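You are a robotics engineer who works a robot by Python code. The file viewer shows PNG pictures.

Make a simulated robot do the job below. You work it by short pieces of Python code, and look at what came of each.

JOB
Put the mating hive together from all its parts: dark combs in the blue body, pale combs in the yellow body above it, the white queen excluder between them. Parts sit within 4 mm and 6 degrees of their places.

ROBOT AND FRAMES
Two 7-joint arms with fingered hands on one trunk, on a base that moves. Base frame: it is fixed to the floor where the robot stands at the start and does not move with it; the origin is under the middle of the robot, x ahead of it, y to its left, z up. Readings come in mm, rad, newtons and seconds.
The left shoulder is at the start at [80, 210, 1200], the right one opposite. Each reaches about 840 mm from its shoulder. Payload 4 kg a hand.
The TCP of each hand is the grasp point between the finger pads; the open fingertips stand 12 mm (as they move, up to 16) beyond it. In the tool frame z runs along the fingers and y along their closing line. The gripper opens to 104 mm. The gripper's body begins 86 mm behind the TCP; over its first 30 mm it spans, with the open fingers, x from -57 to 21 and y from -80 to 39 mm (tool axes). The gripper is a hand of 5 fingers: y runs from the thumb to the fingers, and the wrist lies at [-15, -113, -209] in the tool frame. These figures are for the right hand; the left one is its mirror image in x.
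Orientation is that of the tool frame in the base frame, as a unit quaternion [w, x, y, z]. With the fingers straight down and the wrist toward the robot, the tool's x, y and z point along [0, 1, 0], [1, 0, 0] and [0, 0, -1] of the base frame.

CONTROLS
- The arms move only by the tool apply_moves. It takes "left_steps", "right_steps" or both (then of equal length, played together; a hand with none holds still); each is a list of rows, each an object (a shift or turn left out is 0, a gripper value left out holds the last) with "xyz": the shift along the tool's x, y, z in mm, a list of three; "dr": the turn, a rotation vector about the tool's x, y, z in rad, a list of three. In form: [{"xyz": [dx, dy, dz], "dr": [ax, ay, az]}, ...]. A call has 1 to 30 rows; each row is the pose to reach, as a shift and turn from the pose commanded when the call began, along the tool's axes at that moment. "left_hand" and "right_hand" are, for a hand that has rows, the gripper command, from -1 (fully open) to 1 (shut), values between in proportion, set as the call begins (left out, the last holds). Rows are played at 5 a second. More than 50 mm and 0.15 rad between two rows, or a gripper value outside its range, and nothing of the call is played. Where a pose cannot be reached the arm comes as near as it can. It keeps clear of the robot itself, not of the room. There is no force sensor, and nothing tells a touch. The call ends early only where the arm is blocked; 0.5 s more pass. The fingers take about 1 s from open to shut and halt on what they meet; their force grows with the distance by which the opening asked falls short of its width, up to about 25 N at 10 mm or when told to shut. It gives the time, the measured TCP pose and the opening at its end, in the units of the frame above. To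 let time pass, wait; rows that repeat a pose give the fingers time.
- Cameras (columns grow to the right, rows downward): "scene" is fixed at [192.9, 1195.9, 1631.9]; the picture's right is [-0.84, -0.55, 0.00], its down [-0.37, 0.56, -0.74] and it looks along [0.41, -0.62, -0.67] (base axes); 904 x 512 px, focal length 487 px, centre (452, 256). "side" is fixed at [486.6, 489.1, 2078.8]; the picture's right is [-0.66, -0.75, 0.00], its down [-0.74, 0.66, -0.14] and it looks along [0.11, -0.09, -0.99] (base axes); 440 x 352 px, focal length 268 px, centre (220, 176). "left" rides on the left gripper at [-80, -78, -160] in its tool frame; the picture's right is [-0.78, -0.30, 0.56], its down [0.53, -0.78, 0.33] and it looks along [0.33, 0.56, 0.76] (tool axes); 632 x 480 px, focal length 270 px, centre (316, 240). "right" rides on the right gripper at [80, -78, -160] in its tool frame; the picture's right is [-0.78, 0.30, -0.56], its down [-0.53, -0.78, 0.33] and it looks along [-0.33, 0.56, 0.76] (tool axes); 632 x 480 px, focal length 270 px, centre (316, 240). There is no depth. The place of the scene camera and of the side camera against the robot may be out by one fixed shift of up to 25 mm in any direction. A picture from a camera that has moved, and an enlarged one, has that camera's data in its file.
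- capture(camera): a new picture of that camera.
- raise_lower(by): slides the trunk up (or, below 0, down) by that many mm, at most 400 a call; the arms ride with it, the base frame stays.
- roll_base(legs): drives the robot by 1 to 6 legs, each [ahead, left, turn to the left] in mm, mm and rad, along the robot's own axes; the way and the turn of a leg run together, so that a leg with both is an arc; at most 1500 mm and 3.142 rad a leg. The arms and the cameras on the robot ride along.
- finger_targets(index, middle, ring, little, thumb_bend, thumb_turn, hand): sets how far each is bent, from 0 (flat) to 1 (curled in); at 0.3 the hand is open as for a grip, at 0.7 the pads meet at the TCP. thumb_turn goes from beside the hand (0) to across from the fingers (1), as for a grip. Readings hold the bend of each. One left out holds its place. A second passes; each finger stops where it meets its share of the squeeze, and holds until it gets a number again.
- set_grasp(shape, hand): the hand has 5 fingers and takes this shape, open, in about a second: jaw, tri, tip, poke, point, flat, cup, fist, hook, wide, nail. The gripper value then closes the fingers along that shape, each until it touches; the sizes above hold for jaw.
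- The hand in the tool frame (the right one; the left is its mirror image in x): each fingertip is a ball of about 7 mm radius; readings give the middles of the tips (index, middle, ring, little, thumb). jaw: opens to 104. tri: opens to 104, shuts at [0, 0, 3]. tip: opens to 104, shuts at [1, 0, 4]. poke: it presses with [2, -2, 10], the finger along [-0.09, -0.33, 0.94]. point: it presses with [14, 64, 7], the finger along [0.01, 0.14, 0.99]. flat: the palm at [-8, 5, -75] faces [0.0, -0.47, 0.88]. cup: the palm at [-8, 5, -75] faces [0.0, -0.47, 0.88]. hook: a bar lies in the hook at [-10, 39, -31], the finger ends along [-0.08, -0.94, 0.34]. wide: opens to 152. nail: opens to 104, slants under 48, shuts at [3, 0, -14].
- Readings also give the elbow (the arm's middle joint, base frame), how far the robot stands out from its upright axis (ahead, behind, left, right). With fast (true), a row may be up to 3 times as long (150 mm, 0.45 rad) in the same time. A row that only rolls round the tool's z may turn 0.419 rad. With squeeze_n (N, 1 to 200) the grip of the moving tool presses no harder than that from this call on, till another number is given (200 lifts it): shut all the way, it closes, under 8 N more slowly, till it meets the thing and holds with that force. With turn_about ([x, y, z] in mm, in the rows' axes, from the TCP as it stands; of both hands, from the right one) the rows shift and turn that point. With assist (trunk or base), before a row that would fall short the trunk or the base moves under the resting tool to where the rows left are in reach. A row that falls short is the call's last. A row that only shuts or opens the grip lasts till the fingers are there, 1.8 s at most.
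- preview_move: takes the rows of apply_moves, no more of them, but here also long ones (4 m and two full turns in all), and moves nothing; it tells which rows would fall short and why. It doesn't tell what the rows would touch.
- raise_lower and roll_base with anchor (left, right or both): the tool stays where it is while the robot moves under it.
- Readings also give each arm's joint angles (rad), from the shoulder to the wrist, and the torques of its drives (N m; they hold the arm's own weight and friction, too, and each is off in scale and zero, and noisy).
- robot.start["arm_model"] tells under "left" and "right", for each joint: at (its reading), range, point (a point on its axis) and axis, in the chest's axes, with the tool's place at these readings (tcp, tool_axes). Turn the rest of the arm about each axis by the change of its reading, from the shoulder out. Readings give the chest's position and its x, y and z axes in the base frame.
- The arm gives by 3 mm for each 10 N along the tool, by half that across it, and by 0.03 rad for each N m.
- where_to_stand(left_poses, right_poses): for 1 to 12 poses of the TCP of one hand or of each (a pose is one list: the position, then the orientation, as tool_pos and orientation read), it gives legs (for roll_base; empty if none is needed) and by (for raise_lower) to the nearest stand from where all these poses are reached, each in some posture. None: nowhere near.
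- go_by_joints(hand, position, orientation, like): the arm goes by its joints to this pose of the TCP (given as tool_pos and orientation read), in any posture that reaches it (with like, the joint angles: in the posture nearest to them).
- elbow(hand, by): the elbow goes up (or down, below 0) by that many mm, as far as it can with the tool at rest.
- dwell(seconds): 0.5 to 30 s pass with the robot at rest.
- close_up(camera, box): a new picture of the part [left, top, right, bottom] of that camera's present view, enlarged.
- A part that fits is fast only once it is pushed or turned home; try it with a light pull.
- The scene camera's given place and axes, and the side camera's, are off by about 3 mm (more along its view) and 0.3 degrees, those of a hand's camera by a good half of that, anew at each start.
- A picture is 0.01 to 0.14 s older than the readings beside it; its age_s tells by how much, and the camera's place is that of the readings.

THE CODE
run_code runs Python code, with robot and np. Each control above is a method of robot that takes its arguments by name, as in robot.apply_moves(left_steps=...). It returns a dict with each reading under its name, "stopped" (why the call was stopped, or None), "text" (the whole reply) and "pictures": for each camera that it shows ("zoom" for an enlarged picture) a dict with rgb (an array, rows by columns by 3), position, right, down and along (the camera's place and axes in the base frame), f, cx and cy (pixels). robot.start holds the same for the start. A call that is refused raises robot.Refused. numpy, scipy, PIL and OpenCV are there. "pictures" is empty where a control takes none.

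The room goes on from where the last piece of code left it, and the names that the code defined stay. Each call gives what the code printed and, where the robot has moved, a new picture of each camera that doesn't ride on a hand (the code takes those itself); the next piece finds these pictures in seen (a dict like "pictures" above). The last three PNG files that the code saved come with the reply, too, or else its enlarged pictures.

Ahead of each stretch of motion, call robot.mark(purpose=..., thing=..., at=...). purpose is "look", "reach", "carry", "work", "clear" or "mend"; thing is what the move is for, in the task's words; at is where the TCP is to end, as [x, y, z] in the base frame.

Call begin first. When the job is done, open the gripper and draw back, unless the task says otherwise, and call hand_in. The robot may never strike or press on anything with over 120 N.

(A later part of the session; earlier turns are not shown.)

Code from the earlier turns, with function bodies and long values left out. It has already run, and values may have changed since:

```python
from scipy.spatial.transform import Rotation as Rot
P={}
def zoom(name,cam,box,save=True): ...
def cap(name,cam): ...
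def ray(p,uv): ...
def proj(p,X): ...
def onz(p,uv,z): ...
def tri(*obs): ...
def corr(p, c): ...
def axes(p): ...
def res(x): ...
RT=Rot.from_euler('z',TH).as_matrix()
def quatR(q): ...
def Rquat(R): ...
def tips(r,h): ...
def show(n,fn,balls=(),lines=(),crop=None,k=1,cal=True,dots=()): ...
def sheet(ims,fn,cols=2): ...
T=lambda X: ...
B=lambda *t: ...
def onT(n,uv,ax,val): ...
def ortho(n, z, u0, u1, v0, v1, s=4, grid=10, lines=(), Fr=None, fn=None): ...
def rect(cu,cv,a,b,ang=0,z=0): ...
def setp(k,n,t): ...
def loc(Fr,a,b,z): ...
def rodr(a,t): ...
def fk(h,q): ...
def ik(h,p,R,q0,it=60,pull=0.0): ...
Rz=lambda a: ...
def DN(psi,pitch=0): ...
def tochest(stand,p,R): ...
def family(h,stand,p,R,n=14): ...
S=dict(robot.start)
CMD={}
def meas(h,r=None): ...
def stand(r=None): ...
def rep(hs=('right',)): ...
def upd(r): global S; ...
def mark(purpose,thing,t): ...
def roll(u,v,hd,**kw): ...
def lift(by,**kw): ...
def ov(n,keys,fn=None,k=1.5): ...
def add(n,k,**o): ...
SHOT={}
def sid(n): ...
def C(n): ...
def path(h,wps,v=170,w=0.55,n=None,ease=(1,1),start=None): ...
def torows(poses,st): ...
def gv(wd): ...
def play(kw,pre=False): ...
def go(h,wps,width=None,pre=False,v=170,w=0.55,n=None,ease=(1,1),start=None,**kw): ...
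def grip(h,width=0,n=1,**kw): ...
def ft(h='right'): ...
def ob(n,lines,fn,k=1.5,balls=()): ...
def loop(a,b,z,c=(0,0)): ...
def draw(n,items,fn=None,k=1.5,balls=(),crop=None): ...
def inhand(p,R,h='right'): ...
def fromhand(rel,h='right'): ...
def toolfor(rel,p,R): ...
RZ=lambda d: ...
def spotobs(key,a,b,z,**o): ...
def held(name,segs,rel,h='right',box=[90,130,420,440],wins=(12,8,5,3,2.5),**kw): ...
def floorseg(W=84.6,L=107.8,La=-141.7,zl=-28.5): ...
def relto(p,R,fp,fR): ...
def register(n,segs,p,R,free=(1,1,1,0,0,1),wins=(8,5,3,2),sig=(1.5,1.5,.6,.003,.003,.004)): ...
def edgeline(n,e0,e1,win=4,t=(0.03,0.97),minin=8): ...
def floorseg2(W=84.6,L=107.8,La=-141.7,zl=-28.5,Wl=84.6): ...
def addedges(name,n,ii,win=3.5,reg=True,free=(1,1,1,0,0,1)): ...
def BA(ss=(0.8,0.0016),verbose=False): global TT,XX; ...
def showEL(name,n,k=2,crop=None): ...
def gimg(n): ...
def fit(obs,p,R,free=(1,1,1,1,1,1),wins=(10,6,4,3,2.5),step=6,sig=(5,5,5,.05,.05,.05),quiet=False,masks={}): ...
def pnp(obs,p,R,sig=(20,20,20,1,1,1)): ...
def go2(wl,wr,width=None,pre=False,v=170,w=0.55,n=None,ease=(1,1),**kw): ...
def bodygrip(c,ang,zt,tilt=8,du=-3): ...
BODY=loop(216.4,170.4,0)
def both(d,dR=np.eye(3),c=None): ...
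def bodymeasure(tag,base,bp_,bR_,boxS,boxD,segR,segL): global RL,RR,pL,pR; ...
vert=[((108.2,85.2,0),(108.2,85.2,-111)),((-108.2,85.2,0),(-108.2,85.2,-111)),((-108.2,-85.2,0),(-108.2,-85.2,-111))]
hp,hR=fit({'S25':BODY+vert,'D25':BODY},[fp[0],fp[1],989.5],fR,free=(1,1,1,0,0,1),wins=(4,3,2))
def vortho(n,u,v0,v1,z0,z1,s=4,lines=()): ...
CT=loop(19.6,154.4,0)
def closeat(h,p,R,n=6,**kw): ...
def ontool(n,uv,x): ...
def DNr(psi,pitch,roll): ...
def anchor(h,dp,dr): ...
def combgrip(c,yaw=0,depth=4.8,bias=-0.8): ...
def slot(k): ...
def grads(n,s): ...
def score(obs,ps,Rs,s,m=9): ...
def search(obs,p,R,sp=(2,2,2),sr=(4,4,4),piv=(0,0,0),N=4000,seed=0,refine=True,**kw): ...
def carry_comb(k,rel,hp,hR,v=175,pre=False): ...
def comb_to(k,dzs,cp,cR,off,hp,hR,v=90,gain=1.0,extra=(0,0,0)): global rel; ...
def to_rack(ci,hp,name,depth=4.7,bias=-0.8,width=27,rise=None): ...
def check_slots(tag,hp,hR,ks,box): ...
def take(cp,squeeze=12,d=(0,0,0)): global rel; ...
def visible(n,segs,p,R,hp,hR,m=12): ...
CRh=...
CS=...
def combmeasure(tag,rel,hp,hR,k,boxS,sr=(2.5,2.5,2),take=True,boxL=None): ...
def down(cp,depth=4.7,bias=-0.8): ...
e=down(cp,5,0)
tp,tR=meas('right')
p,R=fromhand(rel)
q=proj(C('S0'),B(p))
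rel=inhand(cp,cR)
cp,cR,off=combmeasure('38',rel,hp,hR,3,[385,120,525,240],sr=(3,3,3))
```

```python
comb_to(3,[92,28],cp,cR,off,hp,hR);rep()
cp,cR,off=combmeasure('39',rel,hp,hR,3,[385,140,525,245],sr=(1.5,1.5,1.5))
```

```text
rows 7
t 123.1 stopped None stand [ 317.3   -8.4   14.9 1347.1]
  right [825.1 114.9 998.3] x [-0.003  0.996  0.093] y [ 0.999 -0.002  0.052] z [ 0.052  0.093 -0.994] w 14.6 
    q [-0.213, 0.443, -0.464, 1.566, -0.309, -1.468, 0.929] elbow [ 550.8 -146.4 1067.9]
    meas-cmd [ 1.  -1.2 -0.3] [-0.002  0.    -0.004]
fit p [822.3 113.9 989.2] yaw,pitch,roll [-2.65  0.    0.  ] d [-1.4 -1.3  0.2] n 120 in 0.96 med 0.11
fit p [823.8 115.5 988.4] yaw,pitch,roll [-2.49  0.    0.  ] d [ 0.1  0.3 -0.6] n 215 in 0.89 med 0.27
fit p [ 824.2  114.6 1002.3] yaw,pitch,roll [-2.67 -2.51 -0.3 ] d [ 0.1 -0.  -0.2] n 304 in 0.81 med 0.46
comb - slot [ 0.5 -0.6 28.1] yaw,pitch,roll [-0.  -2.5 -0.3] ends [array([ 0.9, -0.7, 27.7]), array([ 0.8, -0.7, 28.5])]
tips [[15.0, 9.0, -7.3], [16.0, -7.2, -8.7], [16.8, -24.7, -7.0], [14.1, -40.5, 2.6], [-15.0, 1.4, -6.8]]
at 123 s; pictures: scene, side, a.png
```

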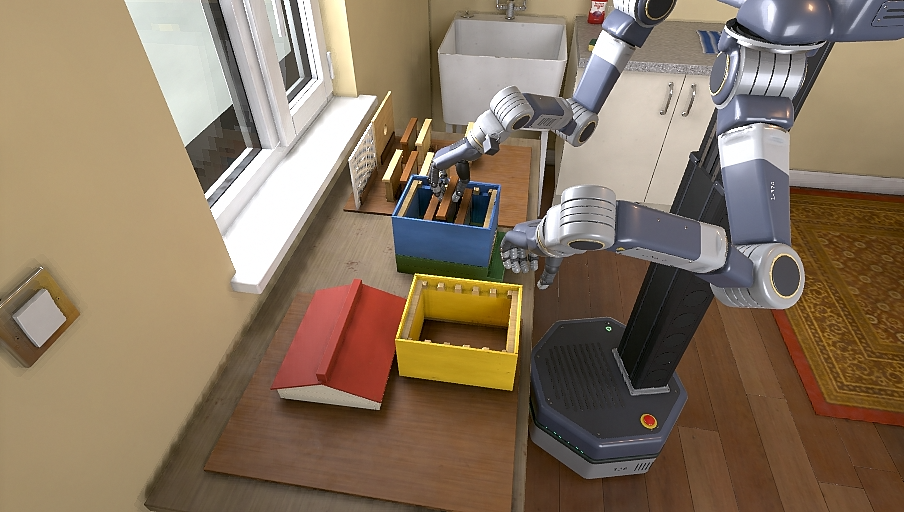

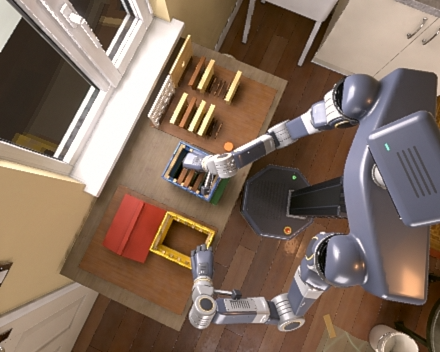

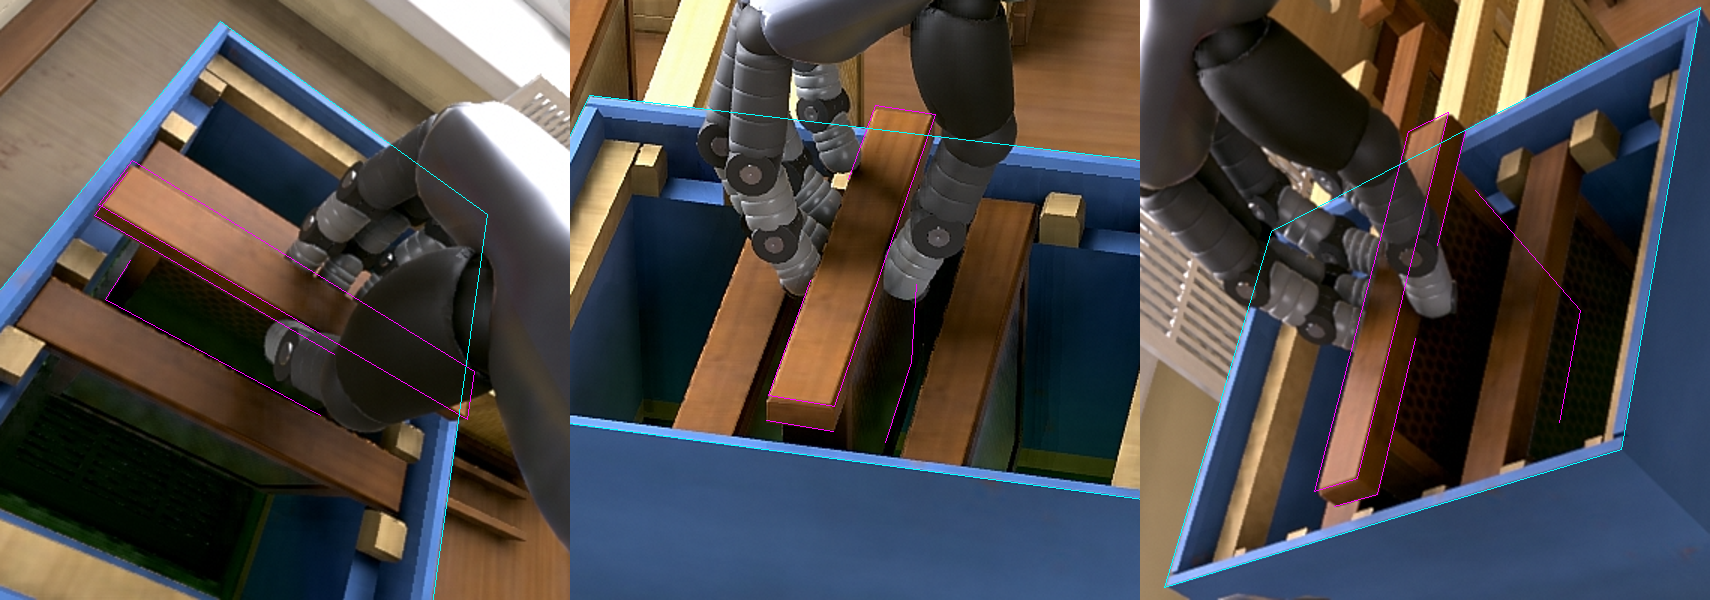

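```python
rel=inhand(cp-off,cR);tp,tR=meas('right')
go('right',[(tp+[-0.5,0.4,-15.8],tR)],v=40);rep();print(S['right_joint torques'][5])
cp,cR,off=combmeasure('40',rel,hp,hR,3,[385,140,525,245],sr=(1.,1.,1.))
e=hR.T@(cp-slot(3))
if abs(e[0])<1.8 and e[2]<15:
    mark('clear','dark comb 3',meas('right')[0]+[0,0,30])
    grip('right',width=25,n=2);rep()
    check_slots('41',hp,hR,[2,3,4],[385,165,515,240])
```

```text
rows 4
t 124.2 stopped None stand [ 317.3   -8.4   14.9 1347.1]
  right [826.  115.  982.6] x [-0.003  0.996  0.093] y [ 0.999 -0.002  0.052] z [ 0.052  0.093 -0.994] w 15.0 
    q [-0.209, 0.421, -0.466, 1.536, -0.319, -1.421, 0.944] elbow [ 543.  -151.  1065.5]
    meas-cmd [ 2.4 -1.5 -0.2] [-0.002  0.    -0.004]
0.76
fit p [822.5 115.2 988.4] yaw,pitch,roll [-2.67  0.    0.  ] d [-1.2  0.  -0.6] n 125 in 0.96 med 0.24
fit p [823.9 115.2 988.8] yaw,pitch,roll [-2.62  0.    0.  ] d [ 0.2 -0.  -0.2] n 220 in 0.88 med 0.23
fit p [824.8 115.5 985.9] yaw,pitch,roll [-2.82 -2.83  0.41] d [ 0.2 -0.1 -0.1] n 280 in 0.64 med 0.52
comb - slot [ 1.   0.4 11.7] yaw,pitch,roll [-0.2 -2.8  0.4] ends [array([ 1.7,  0.5, 12.3]), array([ 1.2,  0.5, 11.2])]
tips [[15.3, 7.0, -6.2], [16.3, -9.5, -7.3], [16.2, -27.8, -5.5], [14.5, -42.6, 4.4], [-14.7, -0.9, -5.4]]
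t 125.4 stopped None stand [ 317.3   -8.4   14.9 1347.1]
  right [825.8 116.3 982.9] x [-0.003  0.996  0.093] y [ 0.999 -0.002  0.052] z [ 0.052  0.093 -0.994] w 24.6 
    q [-0.209, 0.422, -0.466, 1.538, -0.319, -1.422, 0.944] elbow [ 543.  -151.  1065.5]
    meas-cmd [ 2.2 -0.2  0.1] [-0.002  0.    -0.004]
at 125 s; pictures: scene, side, a.png, e.png
```

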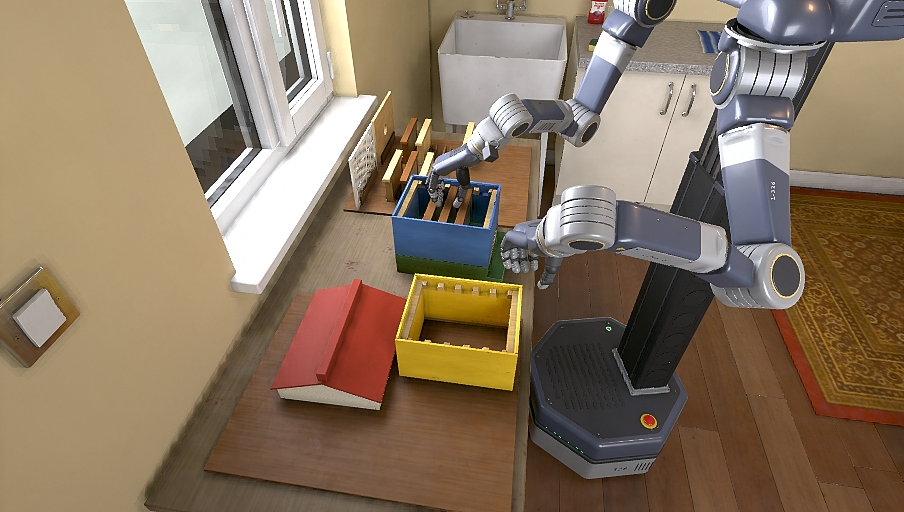

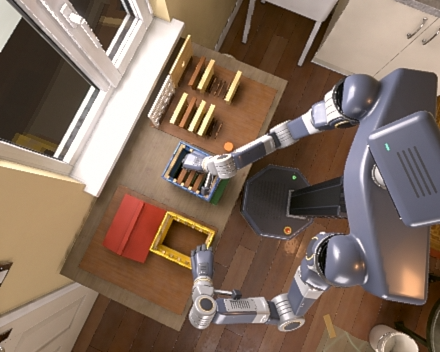

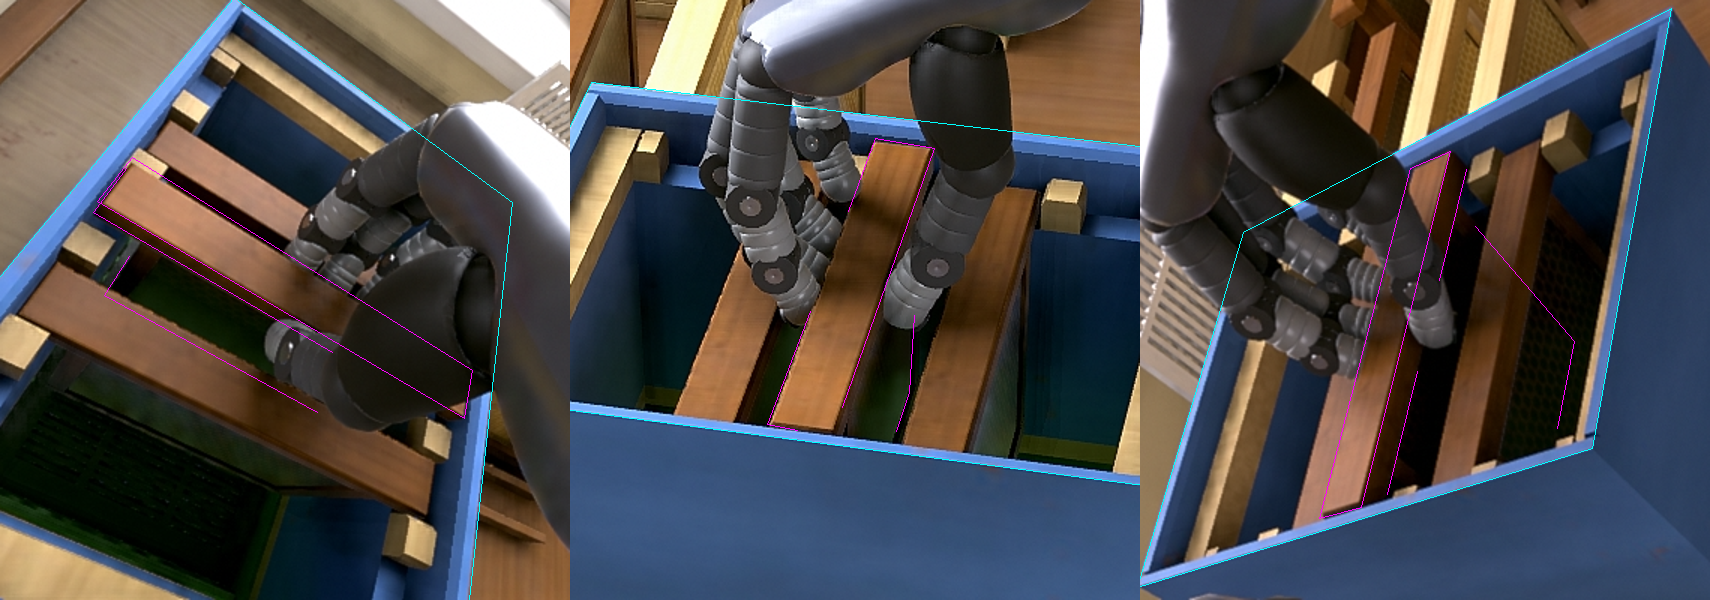

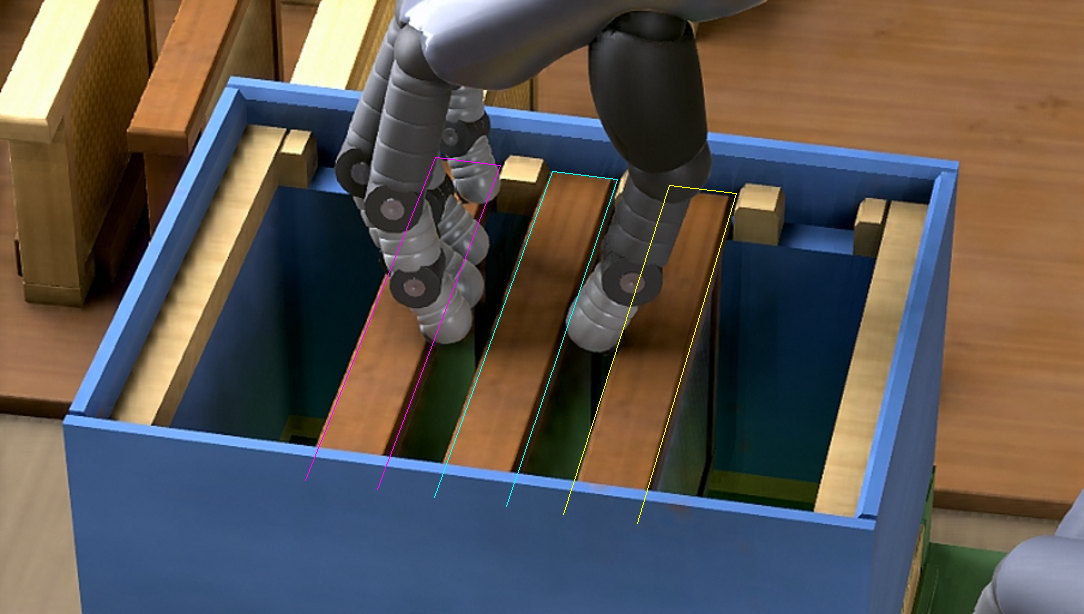

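```python
cp,cR=to_rack(10,hp,'dark comb 4',depth=4.4,bias=0,width=28)
e=down(cp,4.4,0)
if abs(e[2])<1.0: cp,cR=take(cp,10)
```

```text
rows 16
t 129.8 stopped None stand [ 317.3   -8.4   14.9 1345.9]
  right [1018.  -326.7  944.4] x [-0.005  0.998  0.068] y [0.999 0.002 0.054] z [ 0.054  0.068 -0.996] w 27.6 
    q [0.651, 0.696, -0.07, 0.958, 0.36, -1.016, -0.394] elbow [ 608.2 -261.  1103.1]
    meas-cmd [ 0.2 -2.9 -2.1] [ 0.005 -0.001 -0.002]
fit p [1018.1 -326.   916. ] yaw,pitch,roll [-0.01  0.06  0.  ] d [-0.1 -0.3  0. ] n 88 in 0.7 med 0.51
rows 5
t 131.2 stopped None stand [ 317.3   -8.4   14.9 1345.9]
  right [1018.  -326.3  915.1] x [-0.005  0.998  0.068] y [0.999 0.002 0.054] z [ 0.054  0.068 -0.996] w 27.6 
    q [0.646, 0.686, -0.065, 0.874, 0.377, -0.929, -0.433] elbow [ 605.9 -256.8 1103.4]
    meas-cmd [ 0.3 -2.4 -0.9] [ 0.005 -0.001 -0.002]
  off target [ 0.1 -1.6 -0.6] J6 0.83 tips [[20.9, 6.2, -3.4], [21.0, -9.2, -4.7], [21.1, -28.6, -1.2], [23.1, -43.9, 9.6], [-22.0, 0.2, -5.9]]
t 132.8 stopped None stand [ 317.3   -8.4   14.9 1345.9]
  right [1018.  -326.4  915.5] x [-0.005  0.998  0.068] y [0.999 0.002 0.054] z [ 0.054  0.068 -0.996] w 13.0 
    q [0.646, 0.688, -0.065, 0.874, 0.379, -0.929, -0.433] elbow [ 607.9 -257.8 1099.1]
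    meas-cmd [ 0.3 -2.5 -0.5] [ 0.005 -0.001 -0.002]
fit p [1017.2 -326.   915.9] yaw,pitch,roll [-1.01 -0.93 -0.78] d [-0.1  0.1  0. ] n 85 in 0.79 med 0.45
  tips [[14.5, 5.9, -2.6], [15.0, -9.8, -5.2], [14.7, -26.8, -4.1], [11.6, -43.6, 8.4], [-16.7, 0.1, -3.7]]
at 133 s; pictures: scene, side, d.png
```

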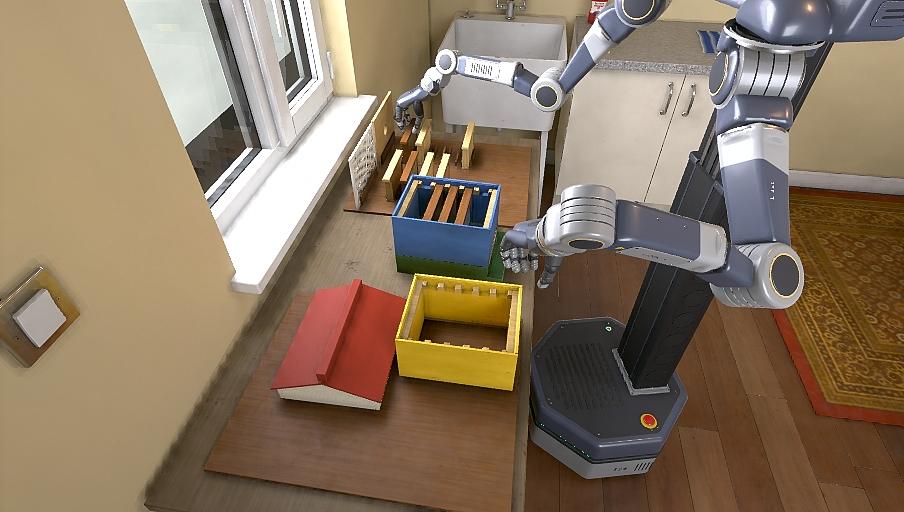

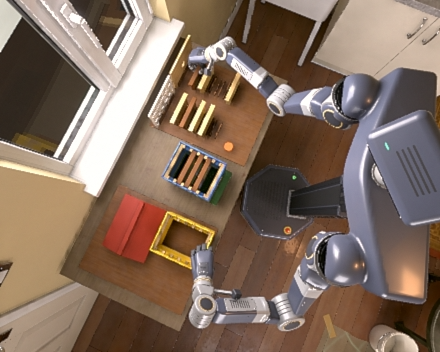

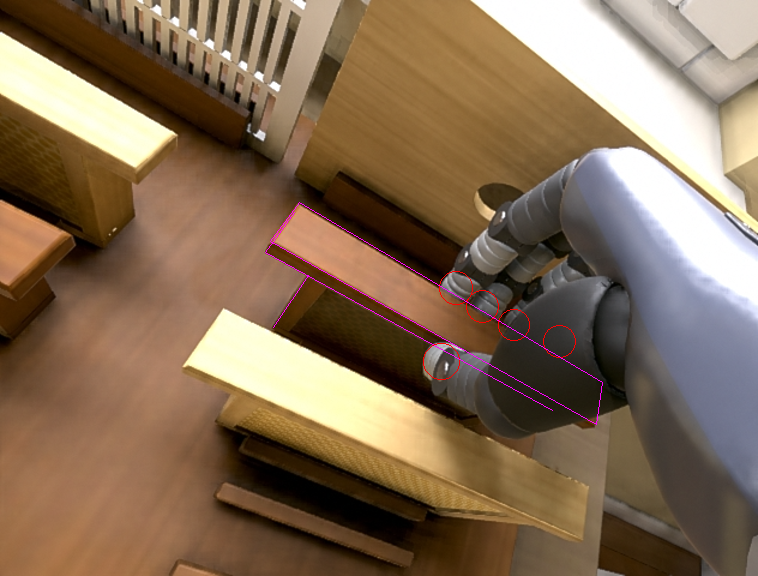

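```python
import inspect
rep(['right'])
print(hp, rel)
```

```text
t 132.8 stopped None stand [ 317.3   -8.4   14.9 1345.9]
  right [1018.  -326.4  915.5] x [-0.005  0.998  0.068] y [0.999 0.002 0.054] z [ 0.054  0.068 -0.996] w 13.0 
    q [0.646, 0.688, -0.065, 0.874, 0.379, -0.929, -0.433] elbow [ 607.9 -257.8 1099.1]
    meas-cmd [ 0.3 -2.5 -0.5] [ 0.005 -0.001 -0.002]
[823.714 115.198 989.022] (array([ 0.423, -0.79 , -0.444]), array([[-0.022,  0.996,  0.082],
       [ 0.999,  0.019,  0.038],
       [ 0.036,  0.082, -0.996]]))
at 133 s; pictures: none, as the robot has not moved
```

```python
mark('carry','dark comb 4',toolfor(rel,slot(1),hR)[0]); carry_comb(1,rel,hp,hR); rep(['right'])
cp,cR,off=combmeasure('42',rel,hp,hR,1,[385,120,525,240])
```

```text
clearance 10.1
rows 19
t 137.8 stopped None stand [ 317.3   -8.4   14.9 1347.2]
  right [ 894.5  113.8 1083.6] x [0.026 0.996 0.08 ] y [ 0.999 -0.029  0.038] z [ 0.04   0.079 -0.996] w 12.0 
    q [-0.18, 0.754, -0.407, 1.428, -0.173, -1.607, 0.822] elbow [ 624.1 -116.1 1116.4]
    meas-cmd [ 0.8 -0.9  0.4] [ 0.003 -0.001 -0.003]
fit p [823.7 114.6 989.2] yaw,pitch,roll [-2.71  0.    0.  ] d [-0.  -0.6  0.1] n 88 in 0.95 med 0.2
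fit p [823.6 115.3 989.2] yaw,pitch,roll [-2.64  0.    0.  ] d [-0.1  0.1  0.2] n 226 in 0.88 med 0.26
fit p [ 891.9  115.1 1084.8] yaw,pitch,roll [-3.58 -0.35 -0.39] d [ 0.  -0.1  0.1] n 435 in 0.72 med 0.53
comb - slot [ -1.9   3.  110.6] yaw,pitch,roll [-0.9 -0.4 -0.4] ends [array([ -0.5,   3. , 110.1]), array([ -3.1,   3. , 111.1])]
tips [[15.3, 5.9, -5.4], [17.1, -10.8, -6.3], [16.6, -27.0, -2.5], [14.1, -43.6, 7.2], [-14.9, -0.3, -4.5]]
at 138 s; pictures: scene, side, a.png
```

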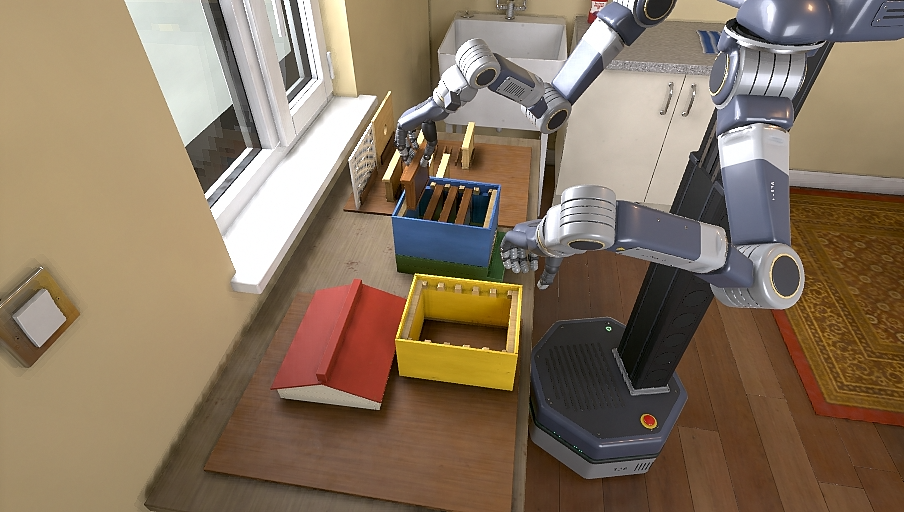

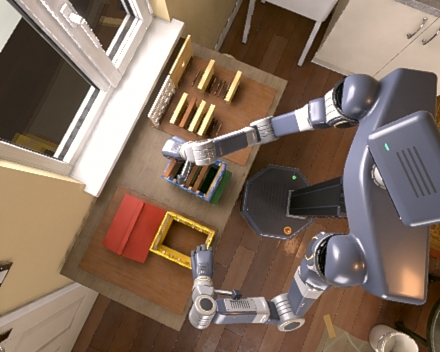

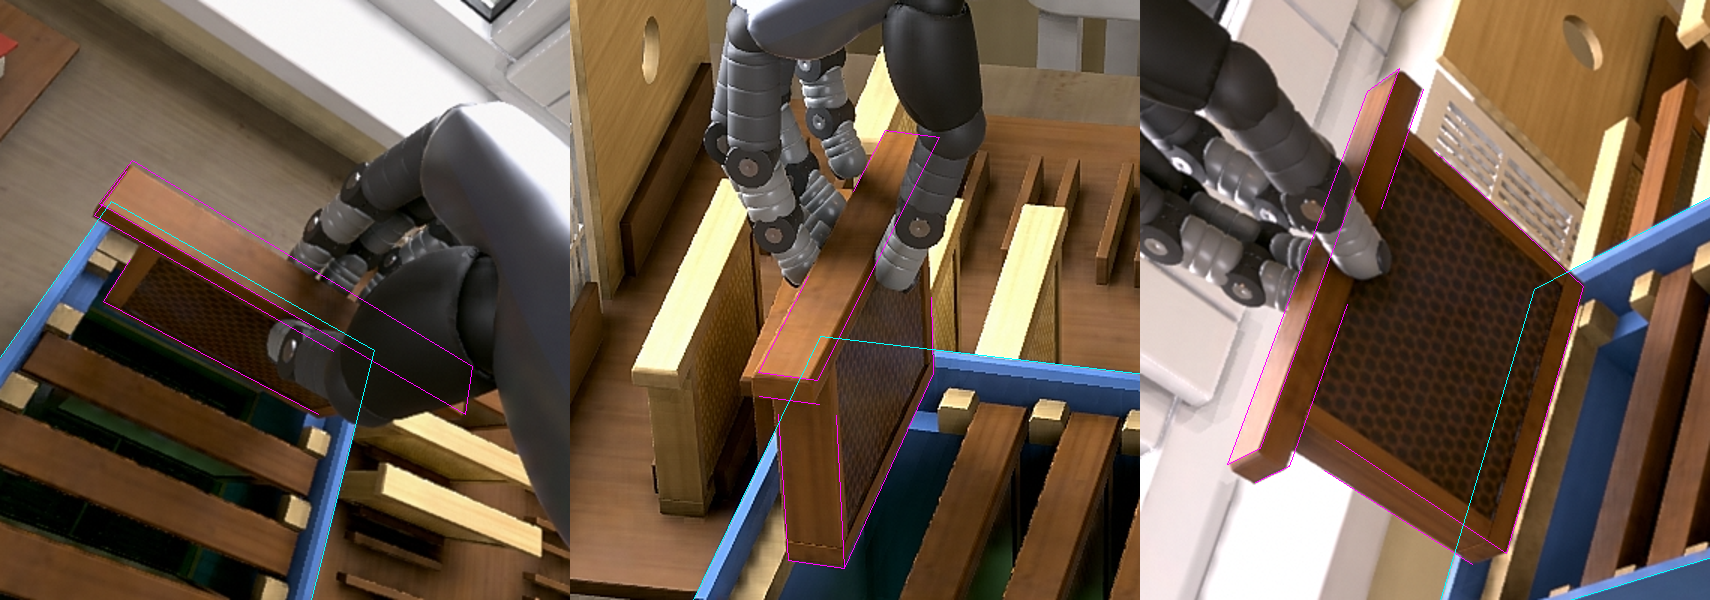

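```python
comb_to(1,[92,28],cp,cR,off,hp,hR); rep(['right'])
cp,cR,off=combmeasure('43',rel,hp,hR,1,[385,140,525,245])
```

```text
rows 7
t 139.6 stopped None stand [ 317.3   -8.4   14.9 1347.2]
  right [ 895.9  110.3 1000. ] x [0.01  0.996 0.086] y [ 0.999 -0.012  0.033] z [ 0.033  0.085 -0.996] w 12.1 
    q [-0.157, 0.611, -0.419, 1.339, -0.206, -1.379, 0.855] elbow [ 590.7 -134.3 1091. ]
    meas-cmd [ 0.5 -1.  -0.6] [ 0.001 -0.002 -0.003]
fit p [822.8 114.1 989.6] yaw,pitch,roll [-2.71  0.    0.  ] d [-0.9 -1.1  0.6] n 155 in 0.97 med 0.02
fit p [823.7 115.2 989. ] yaw,pitch,roll [-2.63  0.    0.  ] d [-0.1  0.   0. ] n 220 in 0.86 med 0.24
fit p [ 896.1  111.9 1001.9] yaw,pitch,roll [-1.93 -2.69  0.64] d [0.4 0.  0. ] n 303 in 0.71 med 0.5
comb - slot [ 2.4  0.  27.6] yaw,pitch,roll [ 0.7 -2.7  0.6] ends [array([ 1.9,  0.1, 28.5]), array([ 3.8,  0.1, 26.8])]
tips [[13.4, 6.0, -6.5], [14.7, -11.0, -7.9], [14.1, -27.2, -3.9], [11.9, -43.7, 6.2], [-17.1, -0.1, -4.7]]
at 140 s; pictures: scene, side, a.png
```

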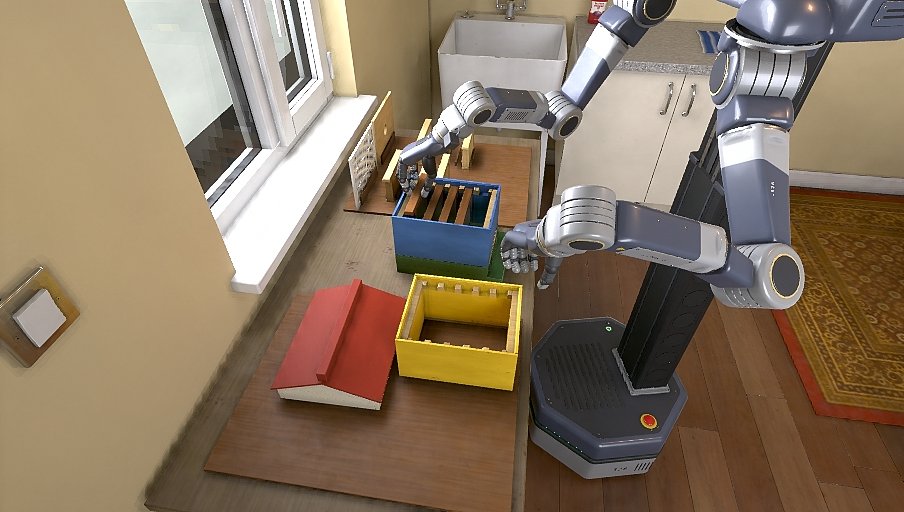

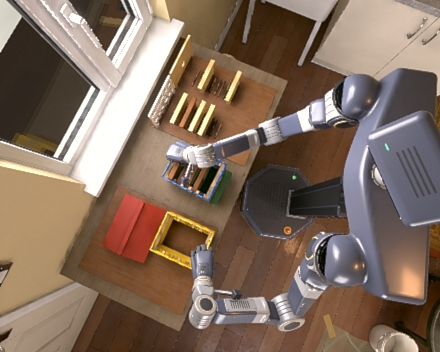

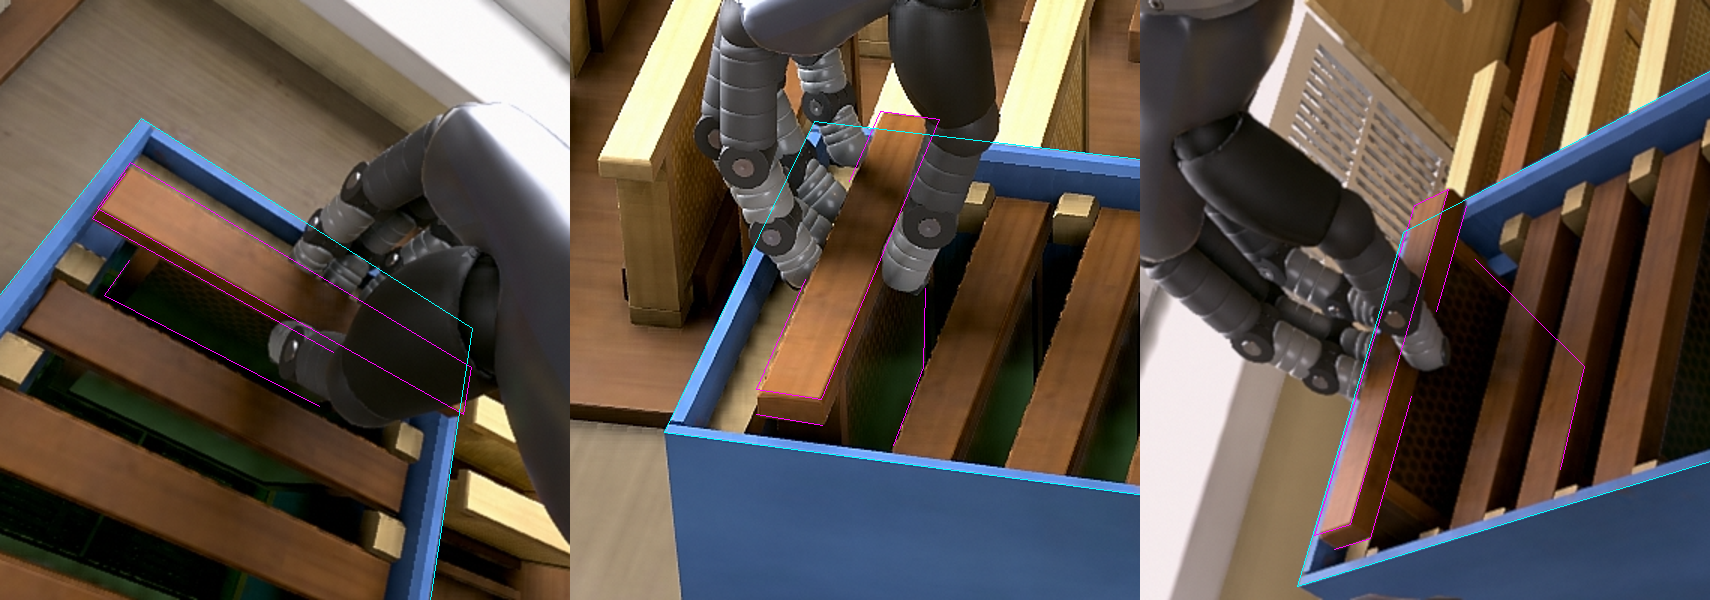

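```python
p0,R0=fromhand(rel);p0=p0+off
print(hR.T@(p0-slot(1)),Rot.from_matrix(hR.T@R0).as_euler('ZYX',degrees=True))
ims=[]
for n in 'RSL':
    q=proj(C(n+'43'),B(p0+[0,0,-5]));H,W=P[n+'43']['rgb'].shape[:2];x0=int(np.clip(q[0]-170,0,W-300));y0=int(np.clip(q[1]-150,0,H-300))
    ims.append(draw(n+'43',[(CT,p0,R0),(CT,cp,cR)],None,k=2.2,crop=(x0,y0,x0+300,y0+300)))
sheet(ims,'a.png',3)
```

```text
[ 0.502  0.056 26.615] [-0.005 -0.035 -0.096]
at 140 s; pictures: a.png
```

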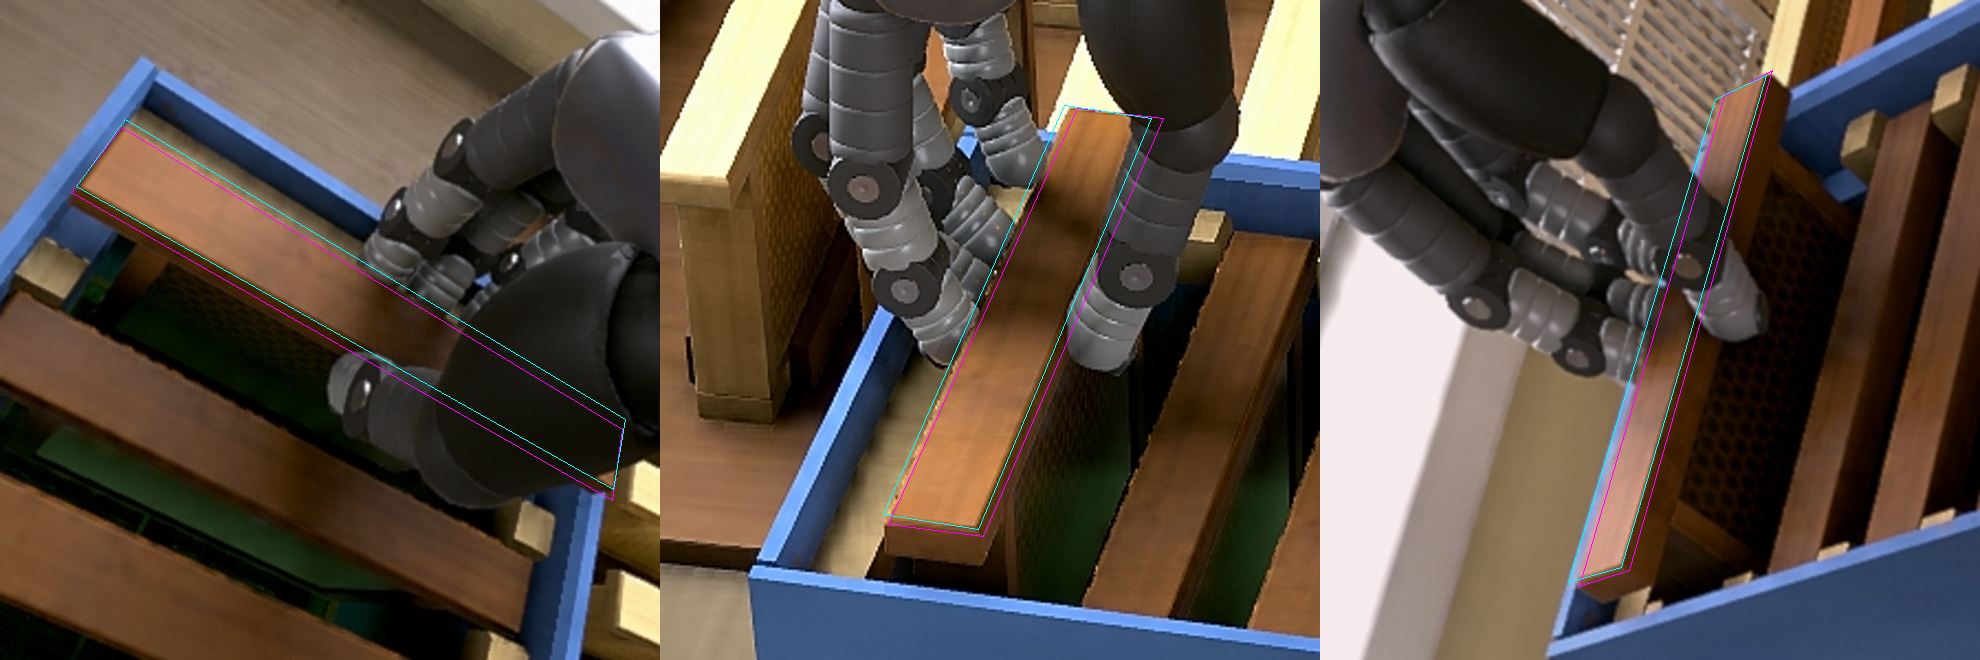

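```python
print(S['right_joint torques'])
cp,cR=p0,R0
comb_to(1,[18.5],cp,cR,off,hp,hR,v=50,extra=(-0.6,0.5,0.6)); rep(['right']); print(S['right_joint torques'])
def combcheck(tag,k,boxS):
    zoom('R'+tag,'right',[60,70,420,450]);zoom('S'+tag,'scene',boxS)
    c=cap('Lfull','left');q=proj(c,B(hp+[0,0,25]));zoom('L'+tag,'left',[max(0,q[0]-85),max(0,q[1]-80),q[0]+85,q[1]+70])
    SHOT.pop(sid('R'+tag),None)
    off=register('R'+tag,BODY,hp,hR,wins=(8,5,3,2))
    register('L'+tag,BODY+[vert[1],vert[2]],hp,hR,wins=(6,4,3,2))
    p0,R0=fromhand(rel);p0=p0+off
    print('comb-slot',np.round(hR.T@(p0-slot(k)),1),np.round(Rot.from_matrix(hR.T@R0).as_euler('ZYX',degrees=True),1))
    ims=[]
    for n in 'RSL':
        q=proj(C(n+tag),B(p0+[0,0,-5]));H,W=P[n+tag]['rgb'].shape[:2];x0=int(np.clip(q[0]-170,0,W-300));y0=int(np.clip(q[1]-150,0,H-300))
        ims.append(draw(n+tag,[(CT,p0,R0),(BODY,hp,hR)],None,k=2.2,crop=(x0,y0,x0+300,y0+300)))
    sheet(ims,'a.png',3)
    return p0,R0,off
cp,cR,off=combcheck('44',1,[385,140,525,245])
```

```text
[-0.17, 12.19, 1.59, 4.97, -0.48, 0.74, 0.03]
rows 1
t 140.1 stopped None stand [ 317.3   -8.4   14.9 1347.2]
  right [895.9 112.1 993.5] x [0.01  0.996 0.086] y [ 0.999 -0.012  0.033] z [ 0.033  0.085 -0.996] w 12.1 
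    q [-0.159, 0.599, -0.421, 1.326, -0.215, -1.358, 0.866] elbow [ 590.6 -135.4 1085.9]
    meas-cmd [1.7 0.3 0.4] [-0.    -0.003 -0.003]
[-0.27, 12.48, 1.89, 5.41, -0.63, 0.83, 0.11]
fit p [822.6 113.6 989.2] yaw,pitch,roll [-2.7  0.   0. ] d [-1.1 -1.6  0.2] n 164 in 1.0 med 0.03
fit p [823.7 115.2 989. ] yaw,pitch,roll [-2.64  0.    0.  ] d [-0. -0. -0.] n 221 in 0.86 med 0.24
comb-slot [ 0.7  2.4 20.5] [-0.  -0.  -0.1]
at 140 s; pictures: scene, side, a.png
```

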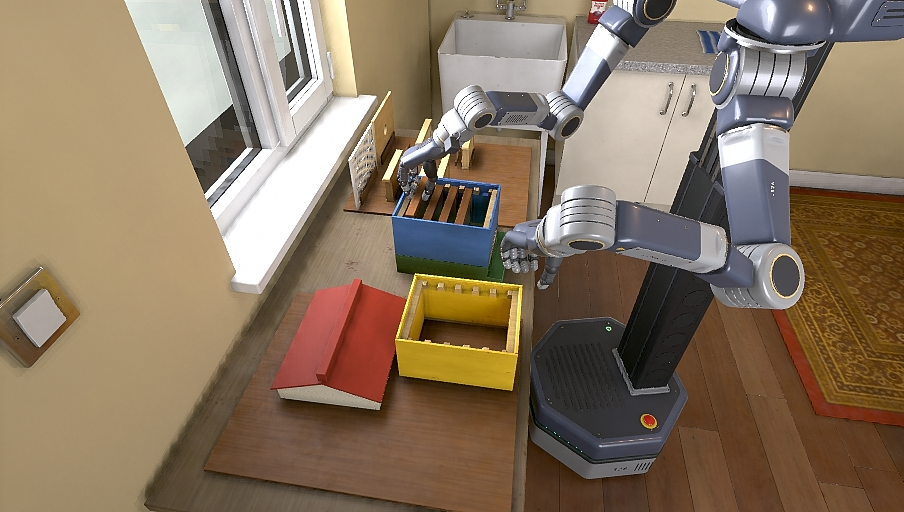

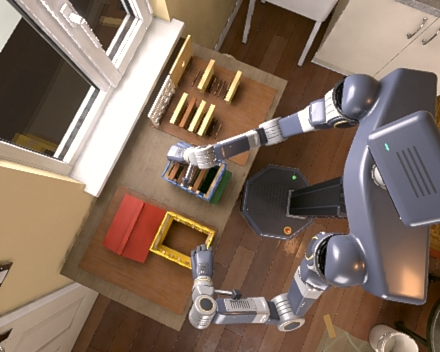

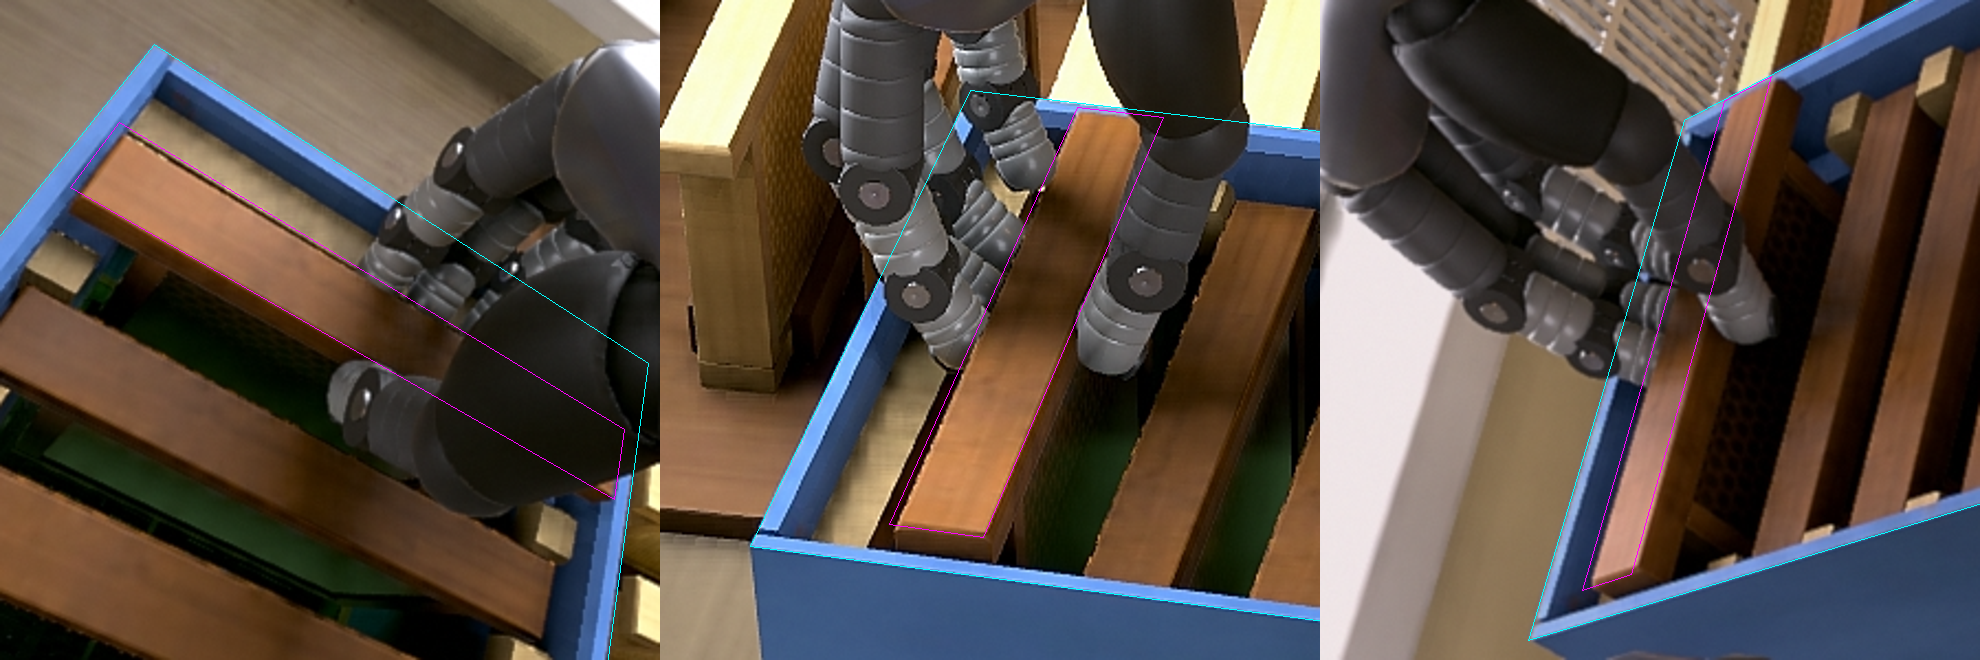

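```python
mark('clear','dark comb 4',meas('right')[0]); grip('right',width=25,n=2); rep(['right']); print(S['right_joint torques'])
check_slots('45',hp,hR,[1,2,3,4],[385,165,515,240])
zoom('R45','right',[60,70,420,450]);draw('R45',[(CT,slot(1)-off,hR),(BODY,hp-off*0,hR)],'d.png',k=1.0)
```

```text
t 141.5 stopped None stand [ 317.3   -8.4   14.9 1347.2]
  right [894.  111.1 992.9] x [0.01  0.996 0.086] y [ 0.999 -0.012  0.033] z [ 0.033  0.085 -0.996] w 22.7 
    q [-0.159, 0.599, -0.421, 1.328, -0.213, -1.36, 0.866] elbow [ 590.6 -135.4 1085.9]
    meas-cmd [-0.2 -0.7 -0.2] [-0.    -0.003 -0.003]
[-0.07, 12.46, 1.86, 5.12, -0.62, 0.64, 0.09]
at 142 s; pictures: scene, side, e.png, d.png
```

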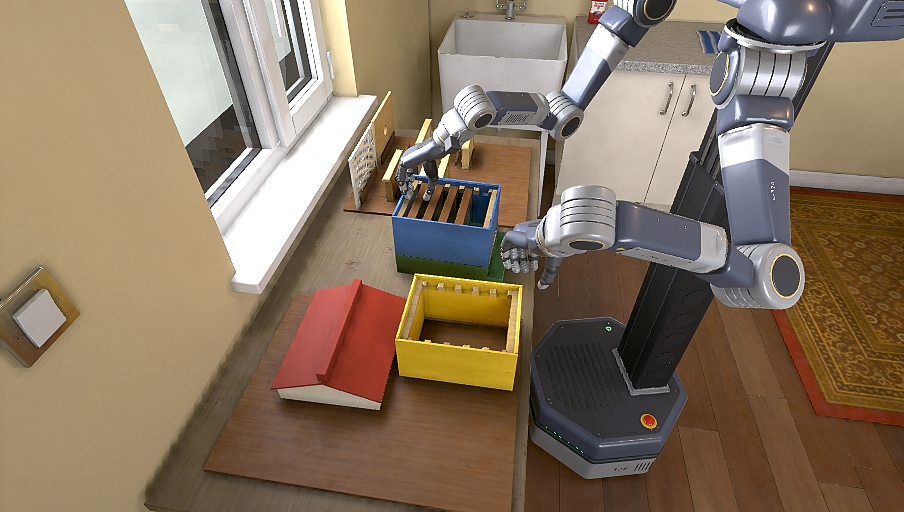

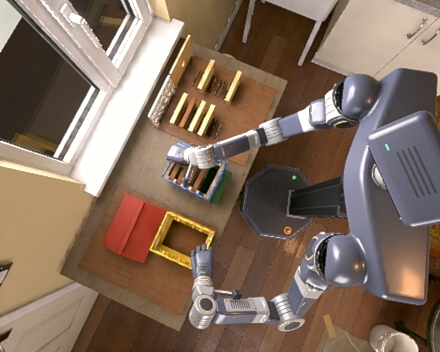

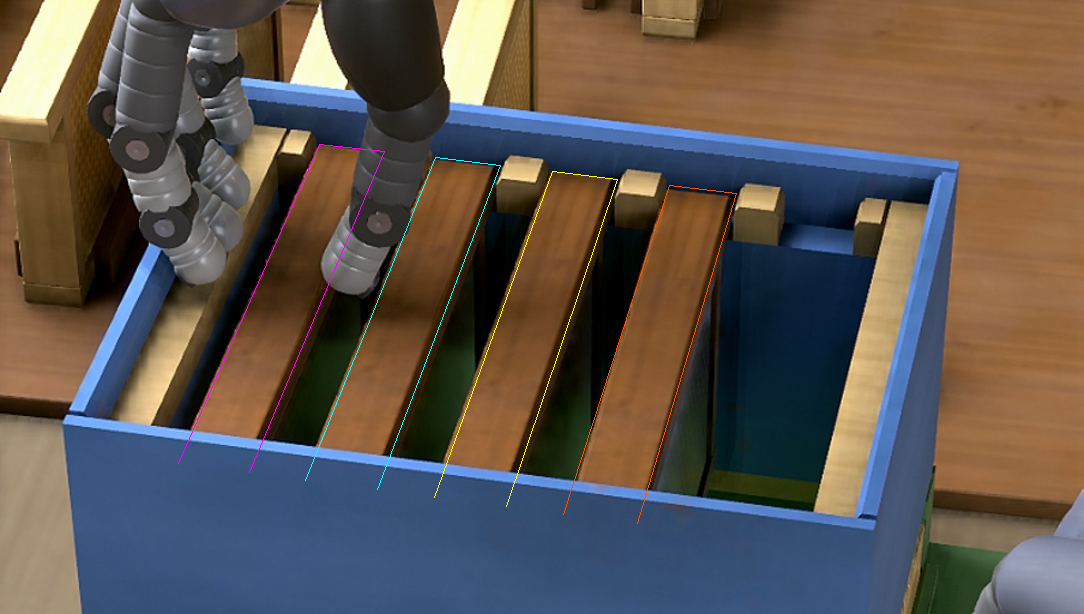

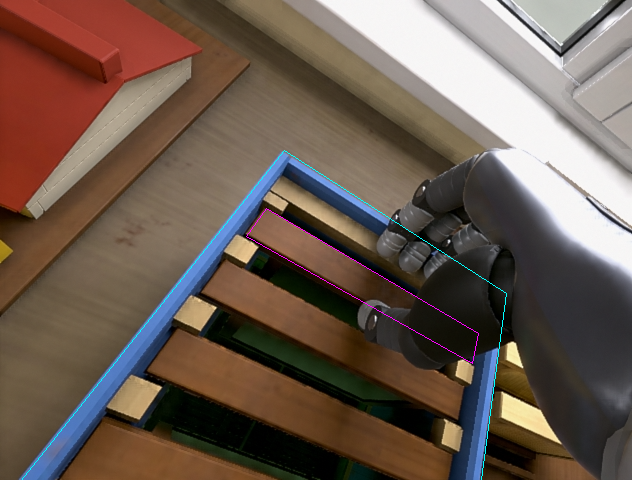

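```python
RG=DNr(0,-6.5,2)
cp,cR=to_rack(4,hp,'dark comb 5',depth=4.5,bias=-1.2,width=26.5)
```

```text
rows 10
t 144.6 stopped None stand [ 317.3   -8.4   14.9 1346. ]
  right [ 974.3 -124.2  946.6] x [-0.003  0.999  0.036] y [ 0.993 -0.001  0.115] z [ 0.115  0.036 -0.993] w 23.3 
    q [0.354, 0.419, -0.284, 1.361, -0.003, -1.011, 0.225] elbow [ 548.5 -205.6 1064.8]
    meas-cmd [ 2.4 -0.1  0.4] [ 0.001 -0.004 -0.004]
fit p [ 972.2 -125.1  915.8] yaw,pitch,roll [ 0.13 -0.06  0.01] d [ 0.1 -0.2  0. ] n 90 in 0.71 med 0.46
at 145 s; pictures: scene, side, d.png
```

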